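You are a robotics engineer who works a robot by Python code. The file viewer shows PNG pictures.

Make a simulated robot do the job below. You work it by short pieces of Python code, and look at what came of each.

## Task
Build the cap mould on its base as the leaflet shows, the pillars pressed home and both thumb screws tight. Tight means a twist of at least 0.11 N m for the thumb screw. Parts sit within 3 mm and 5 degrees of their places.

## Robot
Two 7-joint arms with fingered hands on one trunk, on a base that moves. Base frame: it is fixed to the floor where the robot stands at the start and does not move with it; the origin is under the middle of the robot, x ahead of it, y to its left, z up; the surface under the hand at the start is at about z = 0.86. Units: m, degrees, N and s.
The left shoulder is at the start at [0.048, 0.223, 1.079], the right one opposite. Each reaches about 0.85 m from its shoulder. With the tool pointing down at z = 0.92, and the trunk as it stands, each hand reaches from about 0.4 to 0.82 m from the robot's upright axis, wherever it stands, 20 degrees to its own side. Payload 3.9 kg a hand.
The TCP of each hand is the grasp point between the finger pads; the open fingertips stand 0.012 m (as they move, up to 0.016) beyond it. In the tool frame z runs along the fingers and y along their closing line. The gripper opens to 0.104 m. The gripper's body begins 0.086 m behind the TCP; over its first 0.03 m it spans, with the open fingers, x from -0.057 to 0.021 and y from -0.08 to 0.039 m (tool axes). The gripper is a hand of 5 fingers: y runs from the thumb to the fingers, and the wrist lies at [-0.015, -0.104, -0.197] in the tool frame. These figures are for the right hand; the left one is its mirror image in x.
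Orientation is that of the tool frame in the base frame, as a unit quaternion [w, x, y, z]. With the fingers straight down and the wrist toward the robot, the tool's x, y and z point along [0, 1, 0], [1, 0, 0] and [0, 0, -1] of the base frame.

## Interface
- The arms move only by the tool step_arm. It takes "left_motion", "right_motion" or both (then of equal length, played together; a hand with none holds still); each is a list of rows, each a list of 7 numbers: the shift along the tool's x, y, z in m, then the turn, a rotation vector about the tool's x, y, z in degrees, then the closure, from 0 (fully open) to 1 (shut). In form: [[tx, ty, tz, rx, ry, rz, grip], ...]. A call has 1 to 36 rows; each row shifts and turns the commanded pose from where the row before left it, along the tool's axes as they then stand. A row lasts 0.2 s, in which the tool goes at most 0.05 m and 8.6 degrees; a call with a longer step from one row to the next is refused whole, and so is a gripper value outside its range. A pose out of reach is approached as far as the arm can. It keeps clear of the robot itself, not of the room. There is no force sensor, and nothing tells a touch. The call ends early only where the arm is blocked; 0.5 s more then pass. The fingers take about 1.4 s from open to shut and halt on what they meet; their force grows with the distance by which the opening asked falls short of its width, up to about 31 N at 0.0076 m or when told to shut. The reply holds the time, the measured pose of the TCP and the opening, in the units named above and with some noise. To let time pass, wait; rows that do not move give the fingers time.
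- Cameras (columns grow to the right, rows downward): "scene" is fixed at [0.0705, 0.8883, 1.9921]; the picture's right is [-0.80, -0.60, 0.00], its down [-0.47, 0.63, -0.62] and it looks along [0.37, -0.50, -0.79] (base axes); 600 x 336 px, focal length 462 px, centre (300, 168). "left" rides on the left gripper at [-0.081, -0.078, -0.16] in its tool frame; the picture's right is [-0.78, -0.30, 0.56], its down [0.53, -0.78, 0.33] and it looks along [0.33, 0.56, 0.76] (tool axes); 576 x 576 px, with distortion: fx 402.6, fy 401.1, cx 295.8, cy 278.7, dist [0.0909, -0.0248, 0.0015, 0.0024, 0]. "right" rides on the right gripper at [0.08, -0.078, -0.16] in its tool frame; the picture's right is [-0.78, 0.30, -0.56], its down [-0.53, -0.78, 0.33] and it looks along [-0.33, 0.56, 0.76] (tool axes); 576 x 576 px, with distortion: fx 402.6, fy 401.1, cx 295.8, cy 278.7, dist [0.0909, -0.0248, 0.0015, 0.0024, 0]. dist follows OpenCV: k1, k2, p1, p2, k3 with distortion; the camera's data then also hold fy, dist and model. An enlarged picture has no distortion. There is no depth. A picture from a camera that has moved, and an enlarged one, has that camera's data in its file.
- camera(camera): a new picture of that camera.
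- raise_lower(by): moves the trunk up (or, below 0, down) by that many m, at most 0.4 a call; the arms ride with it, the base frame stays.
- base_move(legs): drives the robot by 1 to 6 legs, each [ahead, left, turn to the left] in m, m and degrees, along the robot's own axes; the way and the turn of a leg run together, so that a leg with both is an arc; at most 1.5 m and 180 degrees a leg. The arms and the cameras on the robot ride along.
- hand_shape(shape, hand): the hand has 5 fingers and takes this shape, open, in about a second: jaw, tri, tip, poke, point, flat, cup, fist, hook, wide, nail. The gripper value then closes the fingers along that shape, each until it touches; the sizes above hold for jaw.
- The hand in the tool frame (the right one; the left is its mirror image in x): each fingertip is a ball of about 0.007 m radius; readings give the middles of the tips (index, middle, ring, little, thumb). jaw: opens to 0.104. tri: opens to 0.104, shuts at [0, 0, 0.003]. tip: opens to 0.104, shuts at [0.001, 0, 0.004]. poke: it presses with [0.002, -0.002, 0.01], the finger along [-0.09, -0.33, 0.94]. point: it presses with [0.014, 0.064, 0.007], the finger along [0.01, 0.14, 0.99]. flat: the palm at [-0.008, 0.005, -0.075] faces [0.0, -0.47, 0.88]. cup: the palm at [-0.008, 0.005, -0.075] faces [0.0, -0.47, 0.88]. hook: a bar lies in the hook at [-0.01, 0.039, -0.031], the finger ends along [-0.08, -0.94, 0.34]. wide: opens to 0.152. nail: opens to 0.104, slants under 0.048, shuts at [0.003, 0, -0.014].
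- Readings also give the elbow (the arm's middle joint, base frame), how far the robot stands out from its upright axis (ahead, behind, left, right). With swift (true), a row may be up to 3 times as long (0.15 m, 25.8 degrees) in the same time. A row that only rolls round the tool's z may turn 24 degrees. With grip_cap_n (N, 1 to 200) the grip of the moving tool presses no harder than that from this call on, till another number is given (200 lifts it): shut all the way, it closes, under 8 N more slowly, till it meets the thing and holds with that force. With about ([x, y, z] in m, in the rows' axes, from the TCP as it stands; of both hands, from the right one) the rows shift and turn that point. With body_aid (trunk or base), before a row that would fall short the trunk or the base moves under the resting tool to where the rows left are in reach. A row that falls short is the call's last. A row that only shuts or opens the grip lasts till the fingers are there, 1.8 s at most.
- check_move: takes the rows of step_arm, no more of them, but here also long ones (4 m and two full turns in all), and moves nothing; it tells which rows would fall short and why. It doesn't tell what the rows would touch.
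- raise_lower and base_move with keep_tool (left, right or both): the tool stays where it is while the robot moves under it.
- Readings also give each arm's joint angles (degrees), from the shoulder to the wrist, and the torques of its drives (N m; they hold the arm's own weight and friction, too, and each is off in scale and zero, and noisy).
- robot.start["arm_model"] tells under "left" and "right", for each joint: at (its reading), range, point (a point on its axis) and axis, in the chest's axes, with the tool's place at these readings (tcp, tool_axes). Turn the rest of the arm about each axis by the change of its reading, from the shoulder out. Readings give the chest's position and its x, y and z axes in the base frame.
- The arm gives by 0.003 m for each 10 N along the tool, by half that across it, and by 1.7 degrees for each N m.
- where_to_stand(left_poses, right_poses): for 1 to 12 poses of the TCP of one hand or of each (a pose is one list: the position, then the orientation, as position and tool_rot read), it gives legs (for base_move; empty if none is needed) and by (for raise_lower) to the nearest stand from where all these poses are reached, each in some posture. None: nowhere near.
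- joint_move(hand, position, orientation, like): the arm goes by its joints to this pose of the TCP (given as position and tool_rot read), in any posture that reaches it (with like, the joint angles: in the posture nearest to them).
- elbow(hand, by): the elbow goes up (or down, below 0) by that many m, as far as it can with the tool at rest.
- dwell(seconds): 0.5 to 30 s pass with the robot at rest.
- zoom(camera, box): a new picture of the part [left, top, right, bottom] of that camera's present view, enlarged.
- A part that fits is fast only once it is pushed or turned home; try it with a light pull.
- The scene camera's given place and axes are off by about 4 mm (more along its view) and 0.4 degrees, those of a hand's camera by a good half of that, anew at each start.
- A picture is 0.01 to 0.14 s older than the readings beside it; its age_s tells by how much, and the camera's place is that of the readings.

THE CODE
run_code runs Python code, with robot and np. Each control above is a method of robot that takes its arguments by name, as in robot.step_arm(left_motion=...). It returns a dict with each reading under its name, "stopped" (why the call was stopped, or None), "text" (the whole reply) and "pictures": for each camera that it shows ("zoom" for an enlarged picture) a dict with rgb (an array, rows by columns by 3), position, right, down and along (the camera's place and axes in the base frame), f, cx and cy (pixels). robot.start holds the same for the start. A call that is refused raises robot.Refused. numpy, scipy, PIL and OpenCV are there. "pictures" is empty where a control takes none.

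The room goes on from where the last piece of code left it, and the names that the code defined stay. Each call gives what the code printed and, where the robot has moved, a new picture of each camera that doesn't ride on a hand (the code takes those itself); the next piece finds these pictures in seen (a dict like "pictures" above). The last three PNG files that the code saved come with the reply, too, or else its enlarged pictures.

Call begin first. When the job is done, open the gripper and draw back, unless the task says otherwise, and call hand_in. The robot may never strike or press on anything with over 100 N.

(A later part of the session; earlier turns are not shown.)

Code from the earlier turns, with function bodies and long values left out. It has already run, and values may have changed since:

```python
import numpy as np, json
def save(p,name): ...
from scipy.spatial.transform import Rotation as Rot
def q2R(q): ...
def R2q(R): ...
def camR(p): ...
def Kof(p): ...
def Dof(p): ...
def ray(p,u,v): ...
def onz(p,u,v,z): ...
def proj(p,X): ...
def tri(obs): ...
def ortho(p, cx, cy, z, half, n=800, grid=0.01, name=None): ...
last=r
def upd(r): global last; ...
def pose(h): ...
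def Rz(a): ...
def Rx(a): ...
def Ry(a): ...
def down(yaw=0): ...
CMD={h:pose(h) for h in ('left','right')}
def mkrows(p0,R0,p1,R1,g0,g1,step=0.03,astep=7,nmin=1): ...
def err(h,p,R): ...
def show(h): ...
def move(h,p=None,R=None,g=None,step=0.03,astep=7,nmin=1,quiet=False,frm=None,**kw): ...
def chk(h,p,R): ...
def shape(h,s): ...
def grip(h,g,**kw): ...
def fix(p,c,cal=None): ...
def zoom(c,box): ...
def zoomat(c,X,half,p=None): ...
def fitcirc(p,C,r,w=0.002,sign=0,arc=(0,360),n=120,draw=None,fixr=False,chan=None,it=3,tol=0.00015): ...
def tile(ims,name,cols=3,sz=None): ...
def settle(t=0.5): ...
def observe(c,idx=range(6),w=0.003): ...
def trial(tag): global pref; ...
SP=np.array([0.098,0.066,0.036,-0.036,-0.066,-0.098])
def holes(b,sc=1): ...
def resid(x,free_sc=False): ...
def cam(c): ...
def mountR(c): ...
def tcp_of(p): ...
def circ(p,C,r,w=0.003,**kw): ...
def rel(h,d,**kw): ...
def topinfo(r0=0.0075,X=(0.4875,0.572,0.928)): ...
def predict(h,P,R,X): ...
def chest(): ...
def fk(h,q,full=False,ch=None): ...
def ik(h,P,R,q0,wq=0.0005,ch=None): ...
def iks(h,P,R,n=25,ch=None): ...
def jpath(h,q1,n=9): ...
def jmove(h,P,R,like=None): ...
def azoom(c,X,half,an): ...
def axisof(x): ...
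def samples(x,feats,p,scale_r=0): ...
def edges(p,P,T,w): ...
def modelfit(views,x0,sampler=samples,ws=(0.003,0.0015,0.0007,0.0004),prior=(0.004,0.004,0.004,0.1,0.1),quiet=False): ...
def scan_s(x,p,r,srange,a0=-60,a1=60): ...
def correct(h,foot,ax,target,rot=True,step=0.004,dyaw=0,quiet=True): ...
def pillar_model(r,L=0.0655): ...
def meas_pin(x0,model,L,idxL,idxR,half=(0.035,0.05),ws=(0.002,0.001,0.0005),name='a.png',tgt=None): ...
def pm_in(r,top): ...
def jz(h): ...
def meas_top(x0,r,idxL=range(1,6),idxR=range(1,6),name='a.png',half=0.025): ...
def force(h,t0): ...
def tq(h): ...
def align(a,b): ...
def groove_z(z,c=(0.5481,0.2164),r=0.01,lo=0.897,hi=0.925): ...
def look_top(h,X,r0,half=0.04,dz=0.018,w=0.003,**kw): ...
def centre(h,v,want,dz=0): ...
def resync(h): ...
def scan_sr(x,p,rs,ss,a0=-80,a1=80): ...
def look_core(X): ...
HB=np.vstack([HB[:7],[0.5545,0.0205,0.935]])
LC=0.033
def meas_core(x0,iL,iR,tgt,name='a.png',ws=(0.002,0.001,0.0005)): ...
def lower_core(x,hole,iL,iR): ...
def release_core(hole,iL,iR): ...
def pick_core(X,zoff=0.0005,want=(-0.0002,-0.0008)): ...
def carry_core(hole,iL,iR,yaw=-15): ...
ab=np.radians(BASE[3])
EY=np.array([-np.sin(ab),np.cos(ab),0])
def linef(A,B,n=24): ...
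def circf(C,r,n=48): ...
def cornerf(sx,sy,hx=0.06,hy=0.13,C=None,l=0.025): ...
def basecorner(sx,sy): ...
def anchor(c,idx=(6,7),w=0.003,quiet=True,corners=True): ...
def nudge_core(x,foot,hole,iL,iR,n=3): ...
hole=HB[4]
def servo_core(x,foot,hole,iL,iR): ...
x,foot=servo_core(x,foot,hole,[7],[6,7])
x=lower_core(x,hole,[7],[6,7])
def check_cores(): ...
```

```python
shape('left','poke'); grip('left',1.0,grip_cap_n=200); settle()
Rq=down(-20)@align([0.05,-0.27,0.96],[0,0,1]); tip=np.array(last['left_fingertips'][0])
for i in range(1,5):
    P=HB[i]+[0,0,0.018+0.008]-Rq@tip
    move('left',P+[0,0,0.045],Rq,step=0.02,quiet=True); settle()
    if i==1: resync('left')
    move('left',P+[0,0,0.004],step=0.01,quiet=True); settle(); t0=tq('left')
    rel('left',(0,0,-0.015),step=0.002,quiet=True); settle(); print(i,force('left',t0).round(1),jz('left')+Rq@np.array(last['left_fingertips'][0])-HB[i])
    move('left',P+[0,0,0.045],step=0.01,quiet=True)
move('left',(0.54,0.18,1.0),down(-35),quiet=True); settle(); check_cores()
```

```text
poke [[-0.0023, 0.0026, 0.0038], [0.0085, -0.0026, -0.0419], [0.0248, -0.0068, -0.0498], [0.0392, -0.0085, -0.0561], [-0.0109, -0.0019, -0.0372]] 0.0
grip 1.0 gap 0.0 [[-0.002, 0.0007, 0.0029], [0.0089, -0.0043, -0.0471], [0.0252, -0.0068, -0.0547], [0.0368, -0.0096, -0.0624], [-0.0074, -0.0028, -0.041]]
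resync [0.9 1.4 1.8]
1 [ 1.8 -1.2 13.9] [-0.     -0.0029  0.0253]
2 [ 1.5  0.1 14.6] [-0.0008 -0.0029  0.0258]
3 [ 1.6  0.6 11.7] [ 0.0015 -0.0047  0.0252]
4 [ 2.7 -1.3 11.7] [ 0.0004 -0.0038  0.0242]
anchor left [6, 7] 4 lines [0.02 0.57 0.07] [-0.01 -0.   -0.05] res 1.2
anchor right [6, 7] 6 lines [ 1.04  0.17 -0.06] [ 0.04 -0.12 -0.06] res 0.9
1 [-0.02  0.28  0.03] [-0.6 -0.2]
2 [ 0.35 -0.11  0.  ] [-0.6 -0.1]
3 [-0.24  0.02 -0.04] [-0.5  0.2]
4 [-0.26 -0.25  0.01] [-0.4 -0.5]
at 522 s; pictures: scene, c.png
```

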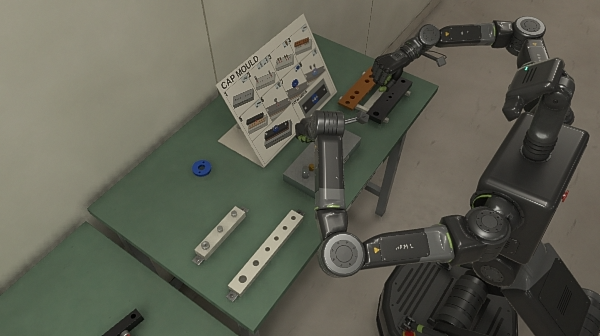

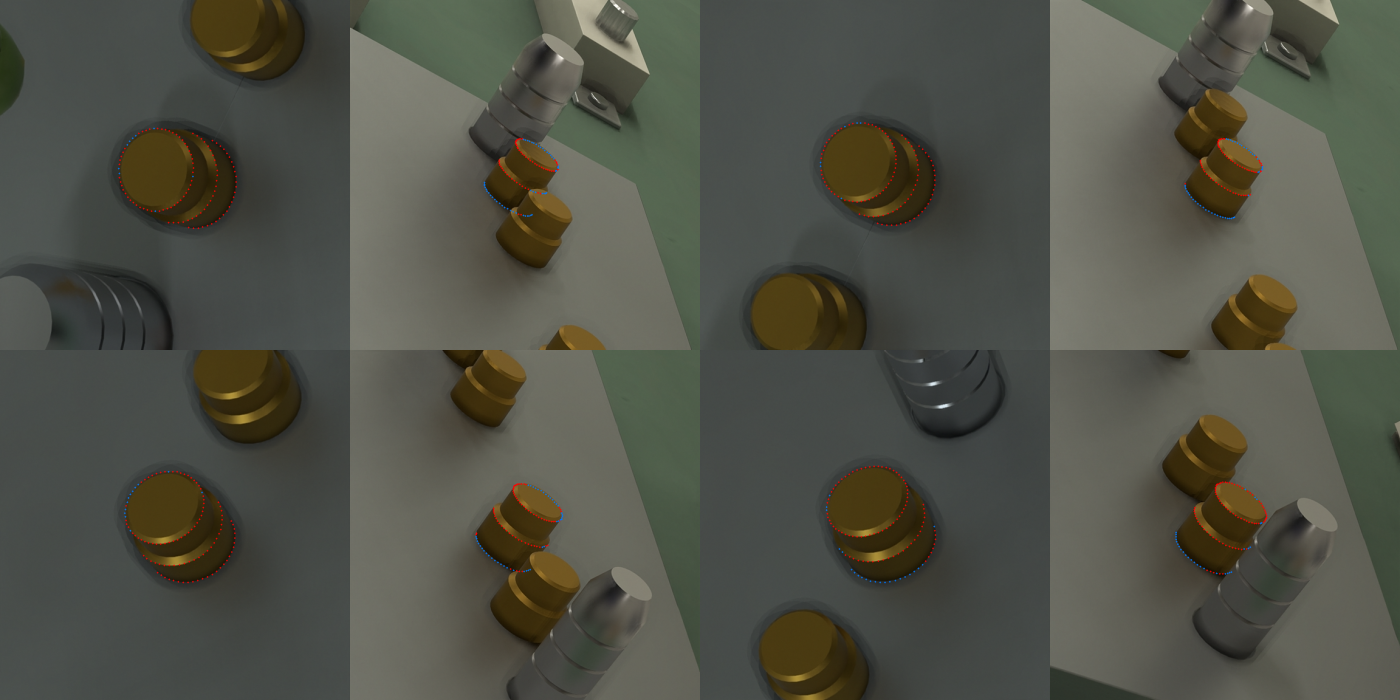

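```python
move('left',(0.47,0.40,1.05),down(-20),quiet=True)
print(last['right_joint angles'])
def track(h,poses,q):
    q=np.array(q,float)
    for P,R,tag in poses:
        q,e=ik(h,np.array(P),R,q,wq=0.002); print(tag,q.round(),round(e,3),fk(h,q,True)[2][3].round(2))
    return q
q0=[105,55,-80,80,90,-70,50]
seq=[((0.627,-0.224,0.89),down(0),'pick')]+[((0.52,-0.228,0.93),down(y),y) for y in (0,30,60,90,60,30,0,-30,-60,-90,-60,-30,0)]+[((0.55,0.0,0.96),down(0),'mid'),((0.551,0.118,0.905),down(0),'place')]
track('right',seq,q0);
```

```text
[108.6, 59.8, -101.3, 99.4, -31.4, 36.4, 119.7]
pick [ 99.  44. -91.  89.  63. -65.  51.] 0.0 [ 0.29 -0.44  1.09]
0 [104.  57. -89. 115.  64. -75.  61.] 0.0 [ 0.24 -0.49  1.1 ]
30 [100.  61. -85. 109.  82. -61.  20.] 0.001 [ 0.22 -0.5   1.09]
60 [ 94.  59. -78.  97. 104. -65. -24.] 0.001 [ 0.23 -0.49  1.08]
90 [ 92.  51. -74.  82. 116. -82. -59.] 0.001 [ 0.27 -0.46  1.07]
60 [ 92.  58. -75.  97. 103. -67. -24.] 0.001 [ 0.23 -0.49  1.07]
30 [ 93.  61. -76. 109.  79. -65.  19.] 0.001 [ 0.22 -0.5   1.07]
0 [ 93.  57. -77. 115.  61. -80.  58.] 0.001 [ 0.24 -0.49  1.07]
-30 [  95.   48.  -79.  113.   55. -101.   89.] 0.001 [ 0.28 -0.45  1.08]
-60 [ 102.   39.  -88.  104.   63. -114.  118.] 0.001 [ 0.31 -0.41  1.11]
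-90 [ 114.   30. -106.   91.   84. -114.  145.] 0.001 [ 0.33 -0.37  1.16]
-60 [ 117.   37. -107.  104.   73. -102.  123.] 0.0 [ 0.31 -0.41  1.17]
-30 [ 118.   47. -108.  113.   65.  -86.   97.] 0.0 [ 0.27 -0.45  1.16]
0 [ 118.   56. -107.  115.   67.  -67.   65.] 0.001 [ 0.23 -0.49  1.15]
mid [ 117.   17. -101.   95.   72.  -76.   82.] 0.001 [ 0.35 -0.3   1.19]
place [ 110.   -3. -103.   77.   68.  -74.   87.] 0.0 [ 0.36 -0.18  1.15]
at 524 s; pictures: scene
```

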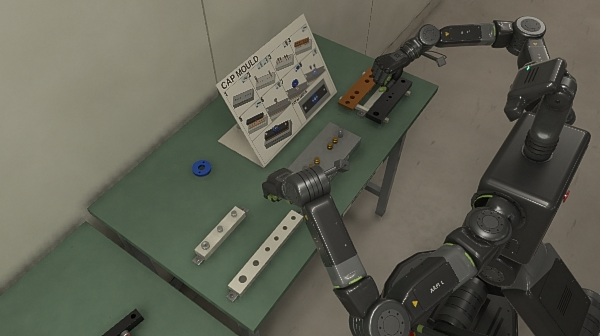

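```python
move('right',(0.48,-0.2,1.12),quiet=True)
q1,e=ik('right',np.array((0.48,-0.25,1.10)),down(20),[115,60,-85,100,82,-75,30],wq=0.002); print(q1,e); jpath('right',q1)
```

```text
[121.7216  60.5961 -80.0421 106.4009  93.3804 -83.595   28.6517] 0.00014252136323411363
  tcp [ 0.48 -0.2   1.12] cam [ 0.35 -0.31  1.22] wrist [ 0.43 -0.38  1.24] elbow [ 0.17 -0.52  1.15]
  tcp [ 0.5  -0.17  1.2 ] cam [ 0.36 -0.29  1.23] wrist [ 0.42 -0.37  1.25] elbow [ 0.18 -0.52  1.15]
  tcp [ 0.53 -0.17  1.27] cam [ 0.37 -0.27  1.26] wrist [ 0.42 -0.36  1.25] elbow [ 0.18 -0.52  1.15]
  tcp [ 0.57 -0.19  1.31] cam [ 0.38 -0.25  1.28] wrist [ 0.42 -0.35  1.26] elbow [ 0.19 -0.51  1.15]
  tcp [ 0.6  -0.22  1.31] cam [ 0.4  -0.24  1.3 ] wrist [ 0.41 -0.34  1.27] elbow [ 0.19 -0.51  1.15]
  tcp [ 0.61 -0.25  1.27] cam [ 0.42 -0.23  1.3 ] wrist [ 0.41 -0.33  1.28] elbow [ 0.19 -0.51  1.15]
  tcp [ 0.6  -0.25  1.21] cam [ 0.43 -0.22  1.29] wrist [ 0.4  -0.32  1.28] elbow [ 0.2  -0.51  1.16]
  tcp [ 0.55 -0.25  1.15] cam [ 0.41 -0.21  1.27] wrist [ 0.39 -0.31  1.29] elbow [ 0.2  -0.5   1.16]
  tcp [ 0.48 -0.25  1.1 ] cam [ 0.38 -0.2   1.26] wrist [ 0.39 -0.3   1.3 ] elbow [ 0.21 -0.5   1.16]
at 526 s; pictures: scene
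```

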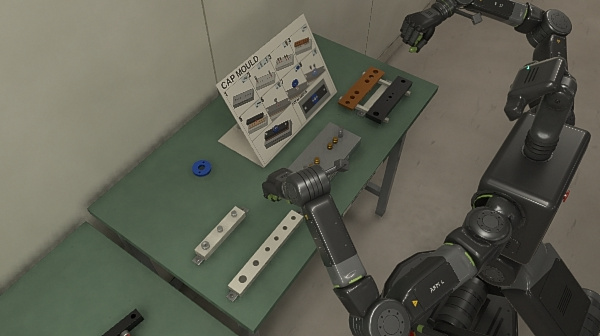

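```python
qm=(np.array(last['right_joint angles'])+q1)/2; Pm,Rm=fk('right',qm)
jmove('right',Pm,Rm,qm); jmove('right',(0.48,-0.25,1.10),down(20),q1)
shape('right','tri'); grip('right',0.2,grip_cap_n=200)
move('right',(0.53,-0.33,1.02),down(15)); settle(); V1=cam('right'); 
OH=np.array([[0.6237,-0.127,0.888]]); save(V1,'a.png')
```

```text
right p [ 0.5983 -0.2221  1.3062] err mm [ 0.  -0.2  0.5] deg [ 0.04  0.13 -0.06] gap 0.0001 J [124.2, 64.4, -88.8, 102.4, 31.7, -14.8, 80.4]
right p [ 0.4797 -0.25    1.0999] err mm [-0.3  0.  -0.1] deg [-0.03  0.16  0.04] gap 0.0001 J [118.7, 60.7, -76.1, 106.4, 92.7, -85.3, 28.4]
tri [[0.0093, 0.0524, 0.0052], [-0.0097, 0.0498, 0.0039], [-0.0252, -0.0086, -0.0575], [-0.0361, -0.0096, -0.0633], [0.0034, -0.0542, 0.0033]] 0.0933
grip 0.2 gap 0.0806 [[0.0093, 0.047, 0.0044], [-0.0087, 0.0494, 0.0043], [-0.0252, -0.007, -0.0565], [-0.0375, -0.0074, -0.0624], [0.0001, -0.0482, 0.0029]]
right p [ 0.5298 -0.3297  1.0203] err mm [-0.2  0.3  0.3] deg [-0.11  0.23  0.27] gap 0.082 J [107.9, 67.2, -79.0, 100.1, 86.2, -74.9, 18.9]
at 535 s; pictures: scene, a.png
```

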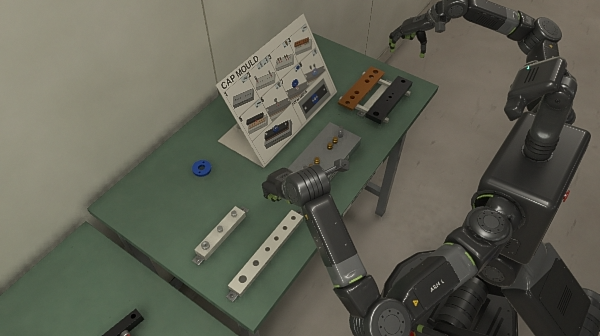

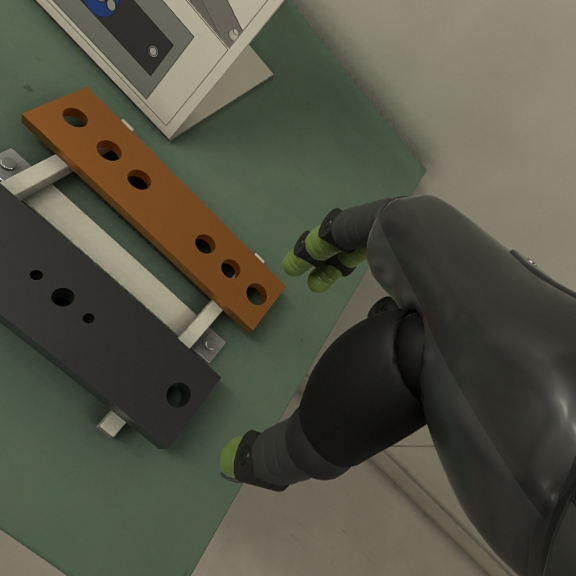

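```python
def fit_holes(c,p,pts,rs,w=0.004):
    out=[]
    for X,r0 in zip(pts,rs):
        z=zoomat(c,X,0.02,p)
        if z is None: out.append(None); continue
        C,r,inl=fitcirc(z,X,r0,w,tol=0.0002); out.append((C,r,inl,z)); print('  ',C,'r %.5f inl %.2f'%(r,inl))
    return out
OC=np.array([0.6262,-0.2262,0.889]); KC=np.array([0.5185,-0.2295,0.897])
OP=[OC+s*EY for s in SP]; ORs=[0.0084,0.009,0.009,0.009,0.009,0.0104]
KP=[KC+s*EY for s in (0.098,0.02,0,-0.02,-0.098)]; KRs=[0.0104,0.0033,0.0064,0.0033,0.0084]
print('orange'); o1=fit_holes('right',V1,OP,ORs); print('black'); k1=fit_holes('right',V1,KP,KRs,0.003)
move('right',(0.50,-0.30,1.02),down(55)); settle(); V2=cam('right'); save(V2,'a.png')
print('orange'); o2=fit_holes('right',V2,OP,ORs); print('black'); k2=fit_holes('right',V2,KP,KRs,0.003)
for o in (o1,o2,k1,k2):
    if o[0] and o[-1]:
        d=np.linalg.norm(o[0][0]-o[-1][0]); cp=o[0][3]['position']; s=0.196/d; mid=cp+((o[0][0]+o[-1][0])/2-cp)*s; v=o[0][0]-o[-1][0]
        print('span',d,'centre',mid,'yaw',np.degrees(np.arctan2(-v[0],v[1])),[round(q[1]*s,5) for q in o])
```

```text
orange
   [ 0.6125 -0.1426  0.889 ] r 0.01101 inl 0.39
   [ 0.6207 -0.1662  0.889 ] r 0.00886 inl 1.00
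   [ 0.6217 -0.1956  0.889 ] r 0.00886 inl 1.00
   [ 0.6242 -0.2663  0.889 ] r 0.00886 inl 1.00
   [ 0.6252 -0.2957  0.889 ] r 0.00887 inl 0.99
   [ 0.6263 -0.3271  0.889 ] r 0.01014 inl 1.00
black
   [ 0.5169 -0.2087  0.897 ] r 0.00325 inl 0.57
   [ 0.5186 -0.2301  0.897 ] r 0.00556 inl 0.45
   [ 0.5188 -0.25    0.897 ] r 0.00171 inl 0.60
   [ 0.5188 -0.3311  0.897 ] r 0.00824 inl 1.00
right p [ 0.5012 -0.2998  1.0198] err mm [ 1.2  0.2 -0.2] deg [-0.11  0.03  0.34] gap 0.082 J [103.5, 65.7, -74.5, 93.6, 109.9, -77.7, -24.9]
orange
   [ 0.6231 -0.1297  0.889 ] r 0.01062 inl 0.36
   [ 0.6236 -0.1628  0.889 ] r 0.00780 inl 0.33
   [ 0.6284 -0.1937  0.889 ] r 0.00823 inl 0.36
   [ 0.6221 -0.2671  0.889 ] r 0.00883 inl 1.00
   [ 0.6267 -0.2911  0.889 ] r 0.00445 inl 0.45
   [ 0.6269 -0.3231  0.889 ] r 0.00864 inl 0.40
black
   [ 0.5147 -0.1328  0.897 ] r 0.01156 inl 0.40
   [ 0.5207 -0.2084  0.897 ] r 0.00370 inl 0.57
   [ 0.5182 -0.2308  0.897 ] r 0.00472 inl 0.43
   [ 0.5187 -0.2499  0.897 ] r 0.00284 inl 0.57
   [ 0.5173 -0.3312  0.897 ] r 0.00821 inl 1.00
span 0.18507886679545166 centre [ 0.6303 -0.2323  0.8719] yaw 4.283448713367884 [np.float64(0.01165), np.float64(0.00938), np.float64(0.00938), np.float64(0.00939), np.float64(0.00939), np.float64(0.01074)]
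span 0.19343402063013224 centre [ 0.6281 -0.2252  0.8851] yaw 1.1192200624890878 [np.float64(0.01076), np.float64(0.00791), np.float64(0.00834), np.float64(0.00894), np.float64(0.00451), np.float64(0.00876)]
span 0.19842668496431887 centre [ 0.5145 -0.2331  0.9005] yaw 0.7583032939725585 [np.float64(0.01142), np.float64(0.00366), np.float64(0.00467), np.float64(0.0028), np.float64(0.00811)]
at 538 s; pictures: scene, a.png
```

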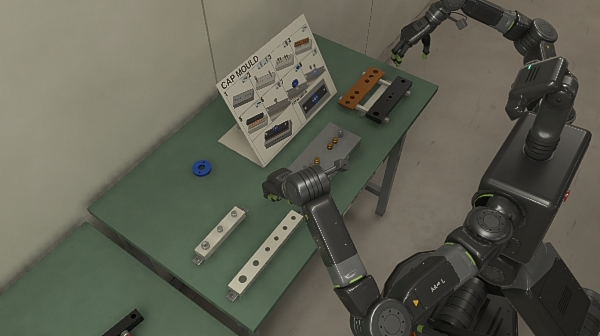

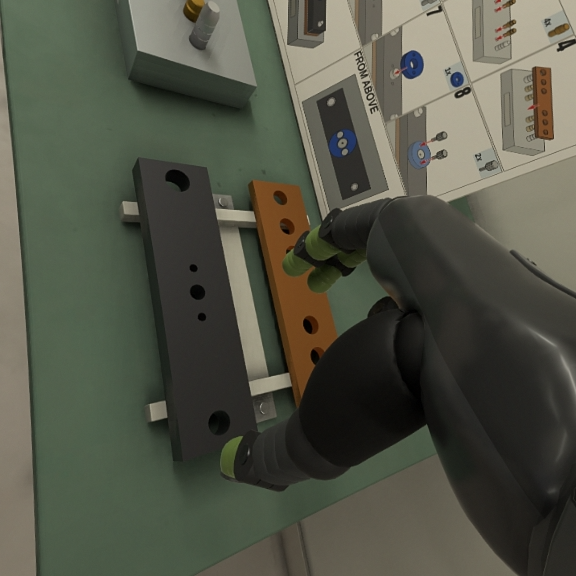

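```python
def frame(x): return np.array(x[:3]),Rz(np.degrees(x[5]))@Rx(np.degrees(x[3]))@Ry(np.degrees(x[4]))
# plate frame: origin at top centre, +y toward the big hole
OHOLES=list(zip(SP,[0.0104,0.009,0.009,0.009,0.009,0.0084]))
KHOLES=[(0.098,0.0104),(0.02,0.0033),(0,0.0064),(-0.02,0.0033),(-0.098,0.0084)]
def psamples(x,ft,p):
    O,R=frame(x); P,T=ft; return O+P@R.T,T@R.T
def platefit(views,x0,ws=(0.004,0.002,0.001,0.0005),prior=(0.005,0.005,0.005,0.002,0.002,0.05),quiet=False):
    x,ims=modelfit(views,x0,sampler=psamples,ws=ws,prior=prior,quiet=quiet); return x,ims
def holeviews(c,x0,holes,an=None,half=0.022):
    p=cam(c) if an is None else an[1]; O,R=frame(x0); V=[]
    for s,r in holes:
        z=zoomat(c,O+R@[0,s,0],half,p)
        if z is not None: V.append((z if an is None else fix(z,c,an[0]),circf((0,s,0),r)))
    return V
xK=np.r_[0.519,-0.2305,0.892,0,0,ab]; V=holeviews('right',xK,[KHOLES[0],KHOLES[2],KHOLES[4]]); xK,ims=platefit(V,xK)
O,R=frame(xK); fit_holes('right',V2,[O+R@[0,s,0] for s,r in KHOLES],[r for s,r in KHOLES],0.001)
def outline(c,p,x,hx,hy):
    O,R=frame(x)
    for sx in (1,-1):
        for sy in (1,-1):
            K=np.array([sx*hx,sy*hy,0]); a=linef(K-[sx*0.003,0,0],K-[sx*0.02,0,0]); b=linef(K-[0,sy*0.003,0],K-[0,sy*0.02,0])
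            P,T=psamples(x,(np.vstack([a[0],b[0]]),np.vstack([a[1],b[1]])),p); z=zoomat(c,P.mean(0),0.025,p)
            if z is None: continue
            q,n,mpp,ok=edges(z,P,T,0.003); W=(np.array([onz(z,u,v,O[2]) for u,v in q])-O)@R*1000
            print(sx,sy,'y edge %.2f sd %.2f'%(np.median(W[:24,1]),W[:24,1].std()),'x edge %.2f sd %.2f'%(np.median(W[24:,0]),W[24:,0].std()))
outline('right',V2,xK,0.03,0.115)
move('right',(0.57,-0.30,1.0),down(35)); settle(); V3=cam('right')
xO=np.r_[0.626,-0.2295,0.884,0,0,ab+np.pi]; V=holeviews('right',xO,OHOLES); xO,ims2=platefit(V,xO)
O,R=frame(xO); fit_holes('right',V3,[O+R@[0,s,0] for s,r in OHOLES],[r for s,r in OHOLES],0.001); outline('right',V3,xO,0.03,0.115)
tile(ims+ims2,'a.png',3,400); save(V3,'b.png')
```

```text
fit [ 0.5163 -0.2336  0.8921] tilt deg [0.14 1.54 1.92] inl [0.75, 0.5, 1.0]
   [ 0.513  -0.1355  0.8923] r 0.01034 inl 1.00
   [ 0.5156 -0.2133  0.8921] r 0.00336 inl 1.00
   [ 0.5163 -0.2334  0.8921] r 0.00625 inl 1.00
   [ 0.517  -0.2534  0.892 ] r 0.00337 inl 1.00
   [ 0.5196 -0.3315  0.8919] r 0.00836 inl 1.00
1 1 y edge 115.24 sd 0.01 x edge 29.08 sd 0.01
1 -1 y edge -116.15 sd 1.63 x edge 28.91 sd 0.03
-1 1 y edge 115.31 sd 0.01 x edge -29.01 sd 0.00
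-1 -1 y edge -114.97 sd 0.01 x edge -29.20 sd 0.01
right p [ 0.5694 -0.3001  0.9986] err mm [-0.6 -0.1 -1.4] deg [-0.1   0.05 -0.03] gap 0.082 J [104.0, 59.3, -77.4, 87.7, 96.2, -71.4, -5.7]
fit [ 0.6255 -0.23    0.8835] tilt deg [ -0.02  -0.79 181.88] inl [0.9, 1.0, 1.0, 1.0, 1.0, 0.75]
   [ 0.6287 -0.3279  0.8835] r 0.01032 inl 1.00
   [ 0.6277 -0.2959  0.8835] r 0.00904 inl 0.99
   [ 0.6267 -0.266   0.8835] r 0.00903 inl 1.00
   [ 0.6243 -0.194   0.8835] r 0.00902 inl 1.00
   [ 0.6234 -0.164   0.8835] r 0.00902 inl 1.00
   [ 0.6223 -0.1321  0.8835] r 0.00832 inl 1.00
1 1 y edge 114.99 sd 0.01 x edge 29.09 sd 0.00
1 -1 y edge -114.97 sd 0.00 x edge 28.98 sd 0.00
-1 1 y edge 115.08 sd 0.02 x edge -28.91 sd 0.01
-1 -1 y edge -114.89 sd 0.01 x edge -28.98 sd 0.01
at 539 s; pictures: scene, a.png, b.png
```

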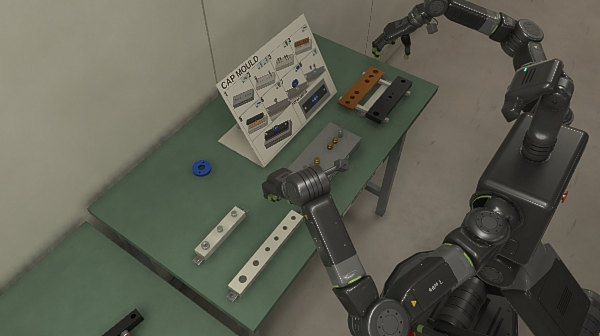

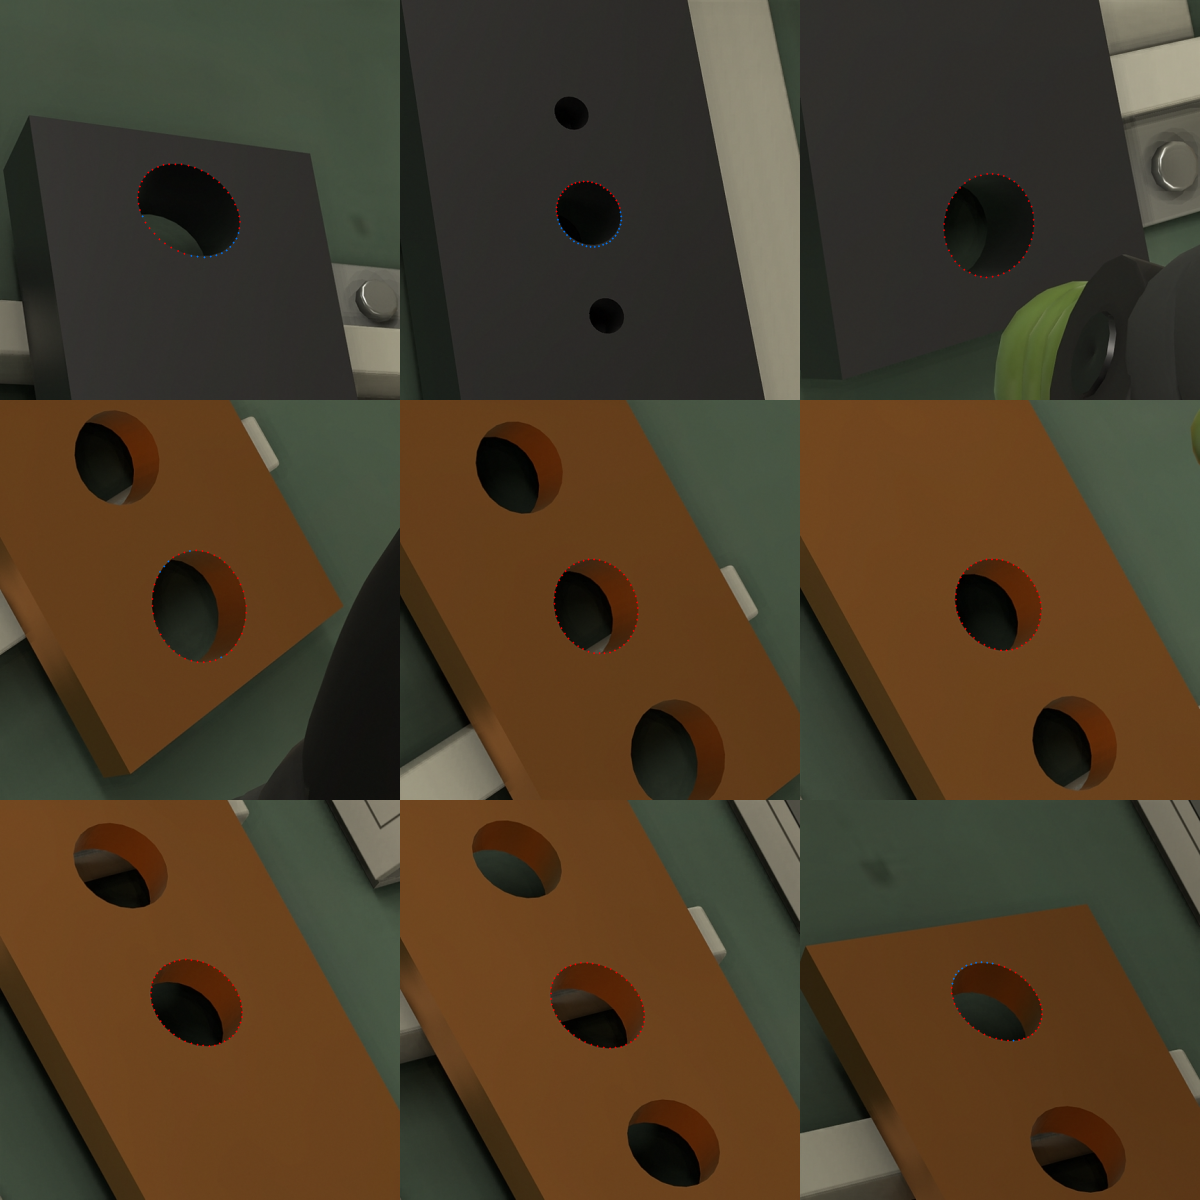

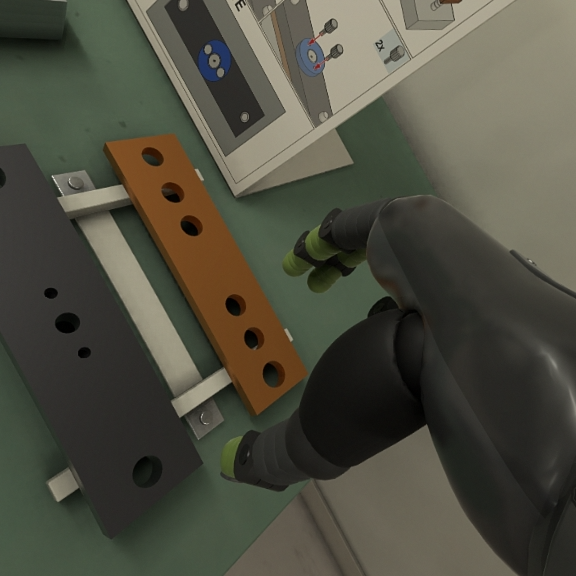

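```python
OHOLES=list(zip(SP,[0.01033,0.00903,0.00903,0.00903,0.00903,0.00833])); KHOLES=[(0.098,0.01034),(0.02,0.00337),(0,0.00625),(-0.02,0.00337),(-0.098,0.00835)]
za=zoomat('right',(0.572,-0.295,0.868),0.04,V3)
grip('right',0.27)
print(chk('right',(0.6255,-0.229,0.8835),down(1.88))[:200])
move('right',(0.6255,-0.229,0.95),down(1.88),quiet=True); move('right',(0.6255,-0.229,0.915),step=0.012); settle()
def plate_rel(c,x0,holes,**kw):
    V=holeviews(c,x0,holes); x,ims=platefit(V,x0,**kw); t,R=tcp_of(V[0][0]); O,Rp_=frame(x)
    v=R.T@(O-t); print('plate in tool',(v*1000).round(2),'yaw rel',np.degrees(np.arctan2((R.T@Rp_[:,1])[1],(R.T@Rp_[:,1])[0])).round(2),'tcp',t); return x,v,ims
xO[3:5]=0
xO2,v,ims=plate_rel('right',xO,OHOLES[3:],prior=(0.005,0.005,0.001,0.0005,0.0005,0.05))
p=cam('right'); zb=zoomat('right',(0.59,-0.2,0.875),0.06,p); tile([za,zb,p],'a.png',3,450)
```

```text
grip 0.27 gap 0.076 [[0.0079, 0.0446, 0.0043], [-0.0088, 0.045, 0.004], [-0.0244, -0.0066, -0.0559], [-0.0354, -0.008, -0.0623], [-0.0001, -0.0441, 0.0038]]
every row is in reach
right fingertips at the last pose, as now bent (base frame): [[0.669, -0.219, 0.879], [0.671, -0.236, 0.879], [0.619, -0.254, 0.939], [0.619, -0.265, 0.945], [0.581, -0.23, 0.879
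right p [ 0.6238 -0.2277  0.915 ] err mm [-1.7  1.3  0. ] deg [ 0.01 -0.32  0.06] gap 0.0769 J [98.8, 45.9, -86.6, 90.3, 64.6, -67.4, 47.0]
fit [ 0.6279 -0.2289  0.8836] tilt deg [ -0.01  -0.01 181.85] inl [0.96, 0.98, 1.0]
plate in tool [-1.09  1.77 30.97] yaw rel -179.98 tcp [ 0.6259 -0.2279  0.9146]
at 543 s; pictures: scene, a.png
```

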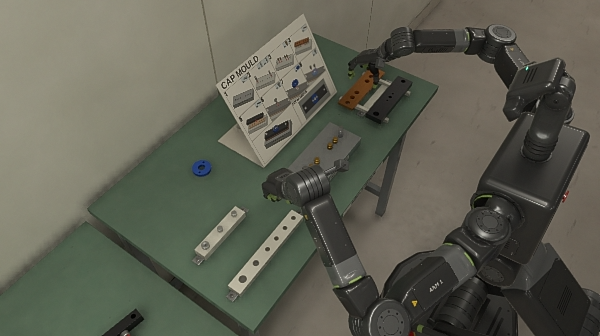

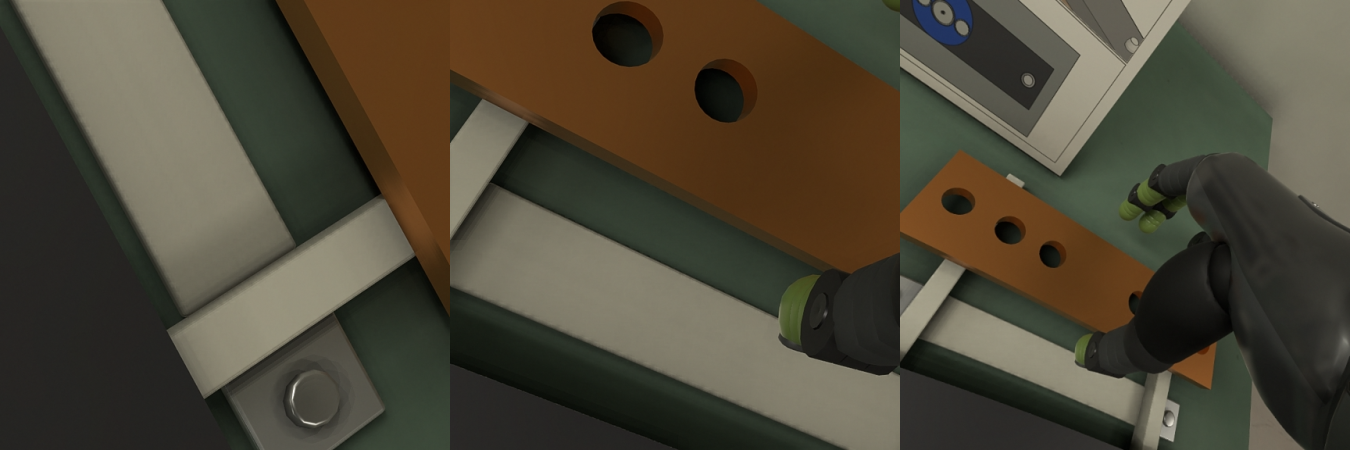

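```python
centre('right',v,(-0.001,0.0),-v[2]); 
xO2,v,ims=plate_rel('right',xO,OHOLES[3:],prior=(0.005,0.005,0.001,0.0005,0.0005,0.05)); t0=tq('right')
grip('right',1.0,grip_cap_n=20); settle()
xO2,v,ims=plate_rel('right',xO2,OHOLES[3:],prior=(0.005,0.005,0.001,0.01,0.01,0.05)); t0=tq('right')
rel('right',(0,0,0.008),step=0.002); settle(); print(force('right',t0).round(1))
xO2[2]+=0.006; xO3,v,ims=plate_rel('right',xO2,OHOLES[3:],prior=(0.005,0.005,0.005,0.03,0.03,0.05)); print(last['right_fingertips'])
p=cam('right'); tile([p]+ims,'a.png',2)
```

```text
fit [ 0.6267 -0.2296  0.8836] tilt deg [ -0.    -0.01 181.86] inl [0.98, 1.0, 1.0]
plate in tool [-0.69  0.22 -0.64] yaw rel -179.95 tcp [ 0.6264 -0.2289  0.883 ]
grip 1.0 gap 0.0495 [[0.0086, 0.0329, 0.0041], [-0.0093, 0.0332, 0.004], [-0.0247, -0.0068, -0.0599], [-0.0351, -0.007, -0.0661], [0.0002, -0.0337, 0.0025]]
fit [ 0.6267 -0.2296  0.8837] tilt deg [ -0.04  -0.19 181.89] inl [1.0, 0.98, 1.0]
plate in tool [-0.58 -0.23 -0.63] yaw rel 180.0 tcp [ 0.6269 -0.229   0.883 ]
right p [ 0.6262 -0.2293  0.8882] err mm [-1.1 -0.3 -3.8] deg [-0.24  0.08  0.06] gap 0.0481 J [97.1, 45.8, -88.6, 90.1, 63.1, -64.8, 48.1]
[ -0.3   1.5 -11.7]
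fit [ 0.6257 -0.2292  0.8878] tilt deg [  0.4   -0.57 181.96] inl [0.96, 0.98, 1.0]
plate in tool [-0.53 -0.72  0.46] yaw rel 179.96 tcp [ 0.6264 -0.2286  0.8883]
[[0.0086, 0.0329, 0.0041], [-0.0078, 0.033, 0.0041], [-0.0251, -0.0041, -0.0655], [-0.0371, -0.0058, -0.0697], [-0.0002, -0.0346, 0.0029]]
at 549 s; pictures: scene, a.png
```

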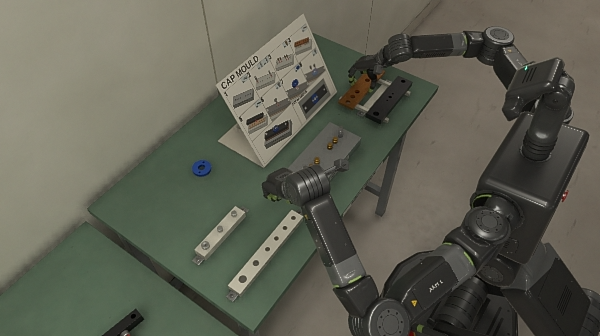

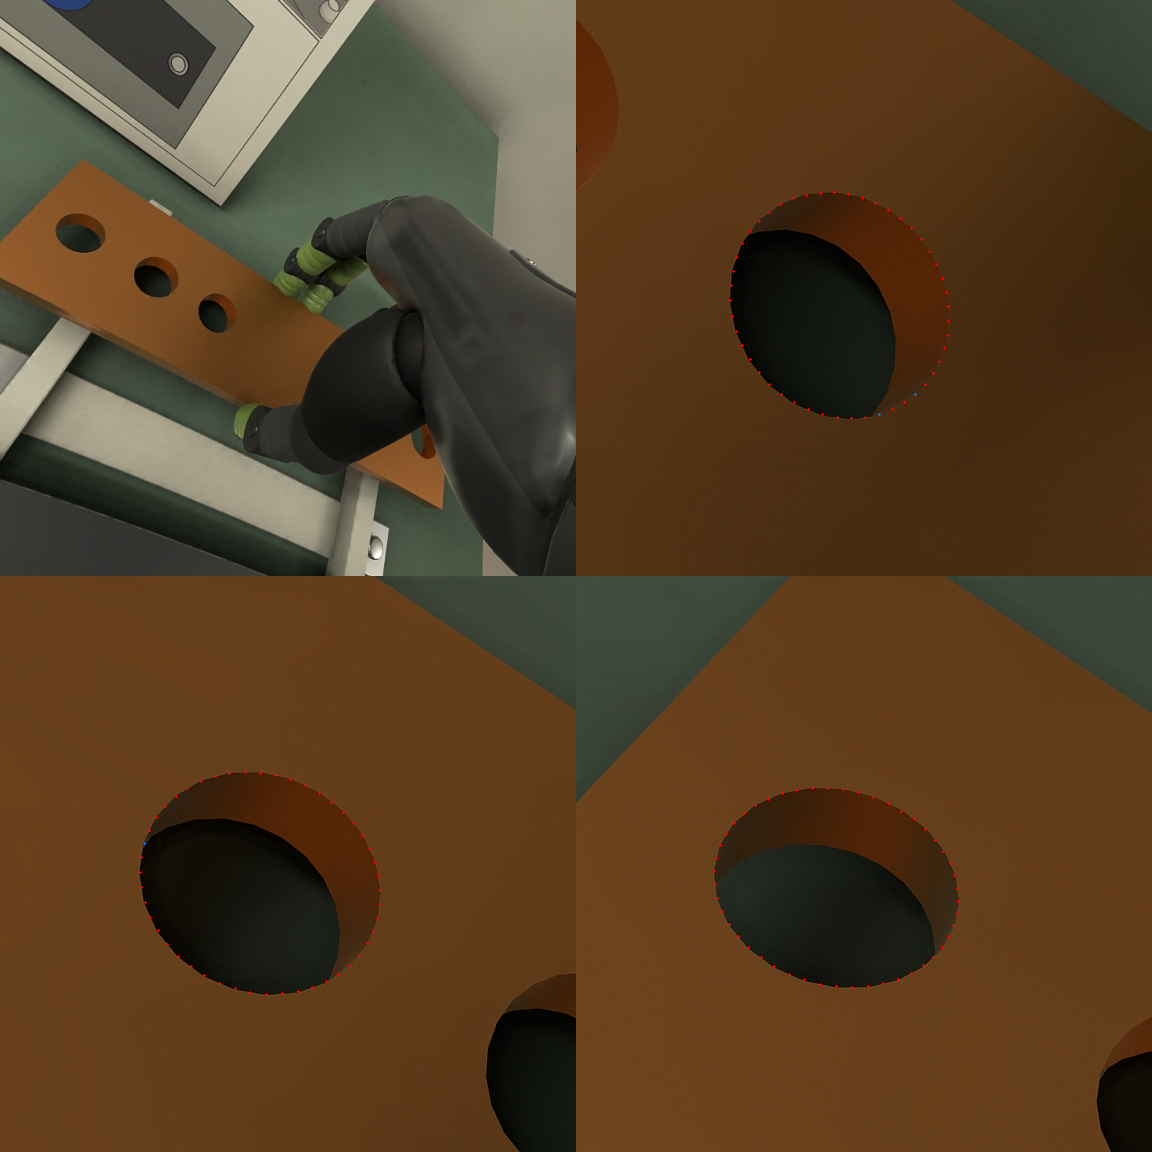

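```python
PR=(0.005,0.005,0.005,0.03,0.03,0.05)
settle(2); xO3,v,ims=plate_rel('right',xO3,OHOLES[3:],prior=PR)
grip('right',1.0,grip_cap_n=200); settle(); xO3,v,ims=plate_rel('right',xO3,OHOLES[3:],prior=PR)
settle(3); xO3,v,ims=plate_rel('right',xO3,OHOLES[3:],prior=PR); print(last['right_fingertips'])
p=cam('right'); save(zoom('right',[200,220,440,460]),'a.png')
```

```text
fit [ 0.6257 -0.2292  0.8875] tilt deg [  0.5   -0.62 181.97] inl [0.98, 1.0, 1.0]
plate in tool [-0.52 -0.71  0.45] yaw rel 179.95 tcp [ 0.6264 -0.2286  0.8879]
grip 1.0 gap 0.0439 [[0.0092, 0.0325, 0.0037], [-0.0093, 0.0316, 0.0038], [-0.0251, -0.0041, -0.0655], [-0.0371, -0.0058, -0.0697], [-0.0002, -0.0346, 0.0029]]
fit [ 0.6252 -0.2292  0.8874] tilt deg [  0.5   -0.05 181.91] inl [0.96, 1.0, 1.0]
plate in tool [-0.52 -1.2   0.52] yaw rel -180.0 tcp [ 0.6264 -0.2286  0.8879]
fit [ 0.6252 -0.2292  0.8873] tilt deg [  0.34  -0.05 181.91] inl [1.0, 1.0, 1.0]
plate in tool [-0.54 -1.19  0.54] yaw rel -180.0 tcp [ 0.6264 -0.2286  0.8878]
[[0.0092, 0.0325, 0.0037], [-0.0093, 0.0316, 0.0038], [-0.0251, -0.0041, -0.0655], [-0.0371, -0.0058, -0.0697], [-0.0002, -0.0346, 0.0029]]
at 555 s; pictures: scene, a.png
```

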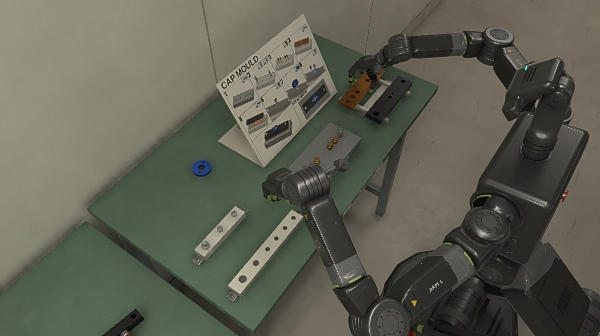

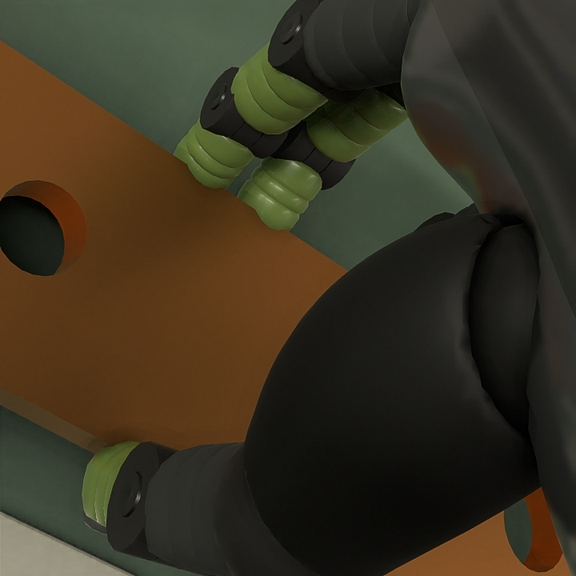

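```python
rel('right',(0,0,0.028),step=0.004)
move('right',(0.5175,-0.2325,CMD['right'][0][2]),step=0.008)
for y in (117,): print(chk('right',CMD['right'][0],down(y))[:300])
def plate_now(c,tool_x,holes,prior=PR):
    # predict the plate pose from its last pose in the tool
    p=cam(c); t,R=tcp_of(p); O=t+R@tool_x[0]; Rp_=R@tool_x[1]; e=Rot.from_matrix(Rp_).as_euler('ZXY')
    return np.r_[O,e[1],e[2],e[0]]
def in_tool(c,x):
    t,R=tcp_of(cam(c)); O,Rp_=frame(x); return R.T@(O-t),R.T@Rp_
TX=(np.array([-0.00054,-0.00119,0.00054]),down(1.88).T@Rz(181.9))
xO3,v,ims=plate_rel('right',plate_now('right',TX,OHOLES),OHOLES[3:],prior=PR)
```

```text
right p [ 0.6268 -0.228   0.9199] err mm [-0.5  1.  -0.1] deg [-0.16  0.16  0.06] gap 0.0429 J [99.7, 45.6, -86.7, 89.8, 65.6, -68.1, 46.3]
right p [ 0.5183 -0.2318  0.9187] err mm [ 0.8  0.7 -1.3] deg [-0.16 -0.    0.06] gap 0.0427 J [101.0, 59.1, -87.1, 116.2, 63.1, -74.0, 58.7]
every row is in reach
right fingertips at the last pose, as now bent (base frame): [[0.496, -0.208, 0.916], [0.511, -0.2, 0.916], [0.542, -0.225, 0.986], [0.553, -0.221, 0.99], [0.533, -0.264, 0.917]]
fit [ 0.5172 -0.2336  0.9184] tilt deg [   0.31    0.02 -179.99] inl [1.0, 1.0, 1.0]
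plate in tool [-0.32 -1.21  0.76] yaw rel -178.23 tcp [ 0.5184 -0.2333  0.9192]
at 560 s; pictures: scene, 2361_zoom.png, 2362_zoom.png, 2363_zoom.png
```

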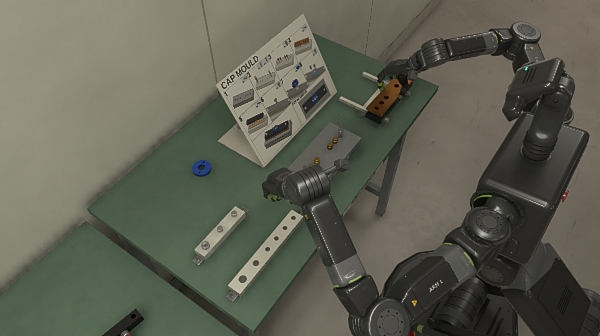

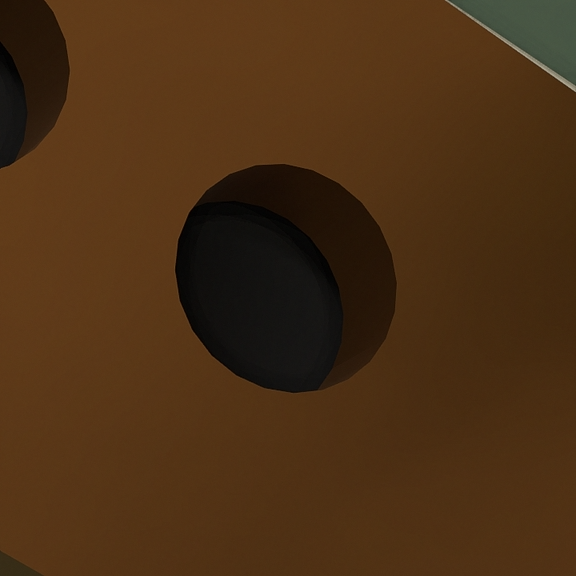

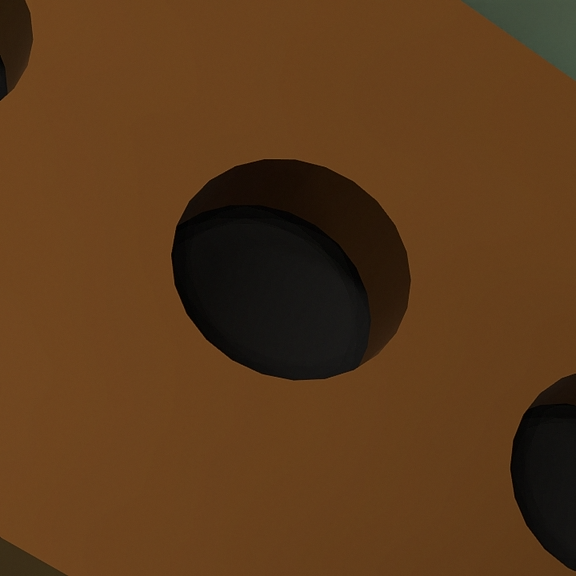

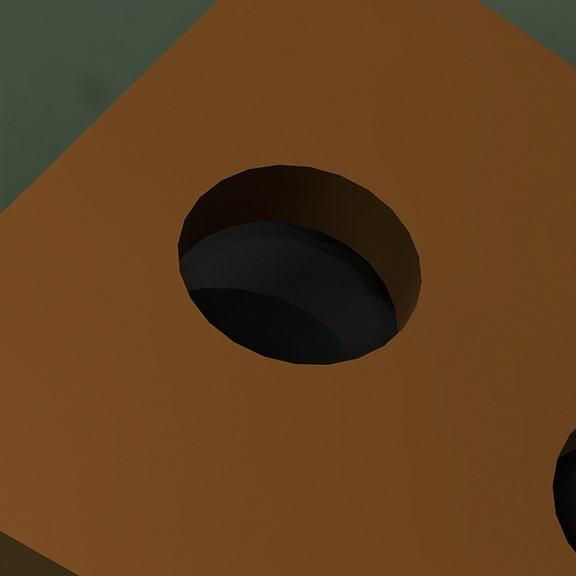

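```python
TX=in_tool('right',xO3)
rel('right',(0,0,-0.006),step=0.003,quiet=True)
move('right',R=down(5),astep=1,quiet=True); move('right',R=down(60),astep=3); 
xO3,v,ims=plate_rel('right',plate_now('right',TX,OHOLES),OHOLES[3:],prior=PR); TX=in_tool('right',xO3)
move('right',R=down(114),astep=3,quiet=True); move('right',R=down(119),astep=1.3); settle()
xO3,v,ims=plate_rel('right',plate_now('right',TX,OHOLES),OHOLES[3:],prior=PR); TX=in_tool('right',xO3)
save(cam('right'),'a.png'); print(last['right_fingertips'])
```

```text
right p [ 0.5179 -0.2314  0.9144] err mm [0.4 1.1 0.4] deg [-0.05  0.25 -0.13] gap 0.0417 J [97.8, 60.7, -83.4, 98.5, 105.8, -62.4, -24.9]
fit [ 0.5182 -0.2337  0.9111] tilt deg [   0.39   -0.02 -120.4 ] inl [1.0, 1.0, 1.0]
plate in tool [-1.12 -1.25  0.92] yaw rel -179.8 tcp [ 0.5179 -0.232   0.912 ]
right p [ 0.5184 -0.233   0.9132] err mm [ 0.9 -0.5 -0.8] deg [ 0.08  0.14 -0.18] gap 0.0417 J [94.4, 42.7, -77.6, 69.4, 121.7, -98.6, -86.9]
fit [ 0.5212 -0.2335  0.91  ] tilt deg [  0.21  -0.03 -61.41] inl [1.0, 1.0, 1.0]
plate in tool [-1.13 -1.23  1.29] yaw rel -179.83 tcp [ 0.5197 -0.233   0.9113]
[[0.0076, 0.0322, 0.0046], [-0.0093, 0.0316, 0.0038], [-0.0251, -0.0041, -0.0655], [-0.0371, -0.0058, -0.0697], [0.0007, -0.0346, 0.0026]]
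at 572 s; pictures: scene, a.png
```

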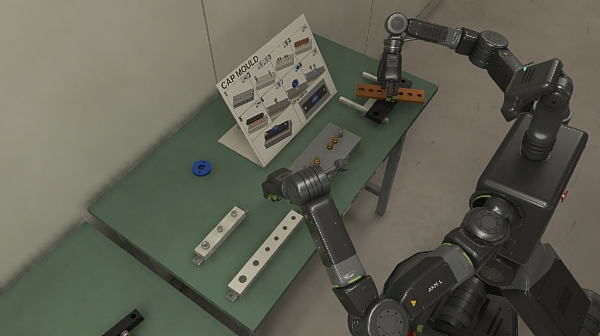

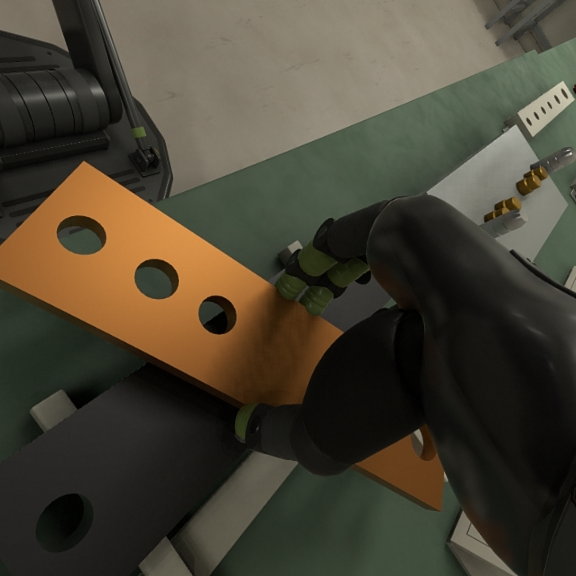

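```python
rel('right',(-0.0025,0,-0.003),step=0.002,quiet=True); settle(); t0=tq('right')
for k in range(8):
    rel('right',(0,0,-0.0015),step=0.001,quiet=True); settle(); F=force('right',t0)
    x_,ims=platefit(holeviews('right',plate_now('right',TX,OHOLES),OHOLES[3:]),plate_now('right',TX,OHOLES),prior=PR); print('   F',F.round(1),pose('right')[0])
    if F[2]>8: break
```

```text
fit [ 0.5158 -0.2328  0.9075] tilt deg [  0.15  -0.05 -60.22] inl [1.0, 1.0, 1.0]
   F [ 0.1 -0.6 -0.2] [ 0.5146 -0.2323  0.909 ]
fit [ 0.5159 -0.2349  0.9061] tilt deg [  0.22  -0.04 -60.85] inl [1.0, 1.0, 1.0]
   F [ 0.3  0.1 -0.4] [ 0.5143 -0.2337  0.9091]
fit [ 0.5168 -0.2343  0.9044] tilt deg [  0.2    0.   -60.75] inl [1.0, 1.0, 1.0]
   F [ 0.6  0.2 -0.7] [ 0.515  -0.2323  0.9073]
fit [ 0.5155 -0.2346  0.9032] tilt deg [  0.54   0.1  -62.8 ] inl [1.0, 1.0, 1.0]
   F [ 0.3 -1.3  3.9] [ 0.5157 -0.2329  0.906 ]
fit [ 0.5159 -0.2343  0.9029] tilt deg [  0.24   0.16 -62.04] inl [1.0, 1.0, 1.0]
   F [ 1.1 -1.7  6.6] [ 0.5156 -0.2327  0.9057]
fit [ 0.5159 -0.2343  0.9029] tilt deg [  0.17   0.18 -61.98] inl [1.0, 1.0, 1.0]
   F [-0.5 -1.1 10.5] [ 0.5157 -0.2328  0.9057]
at 580 s; pictures: scene, 2432_zoom.png, 2433_zoom.png, 2434_zoom.png
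```

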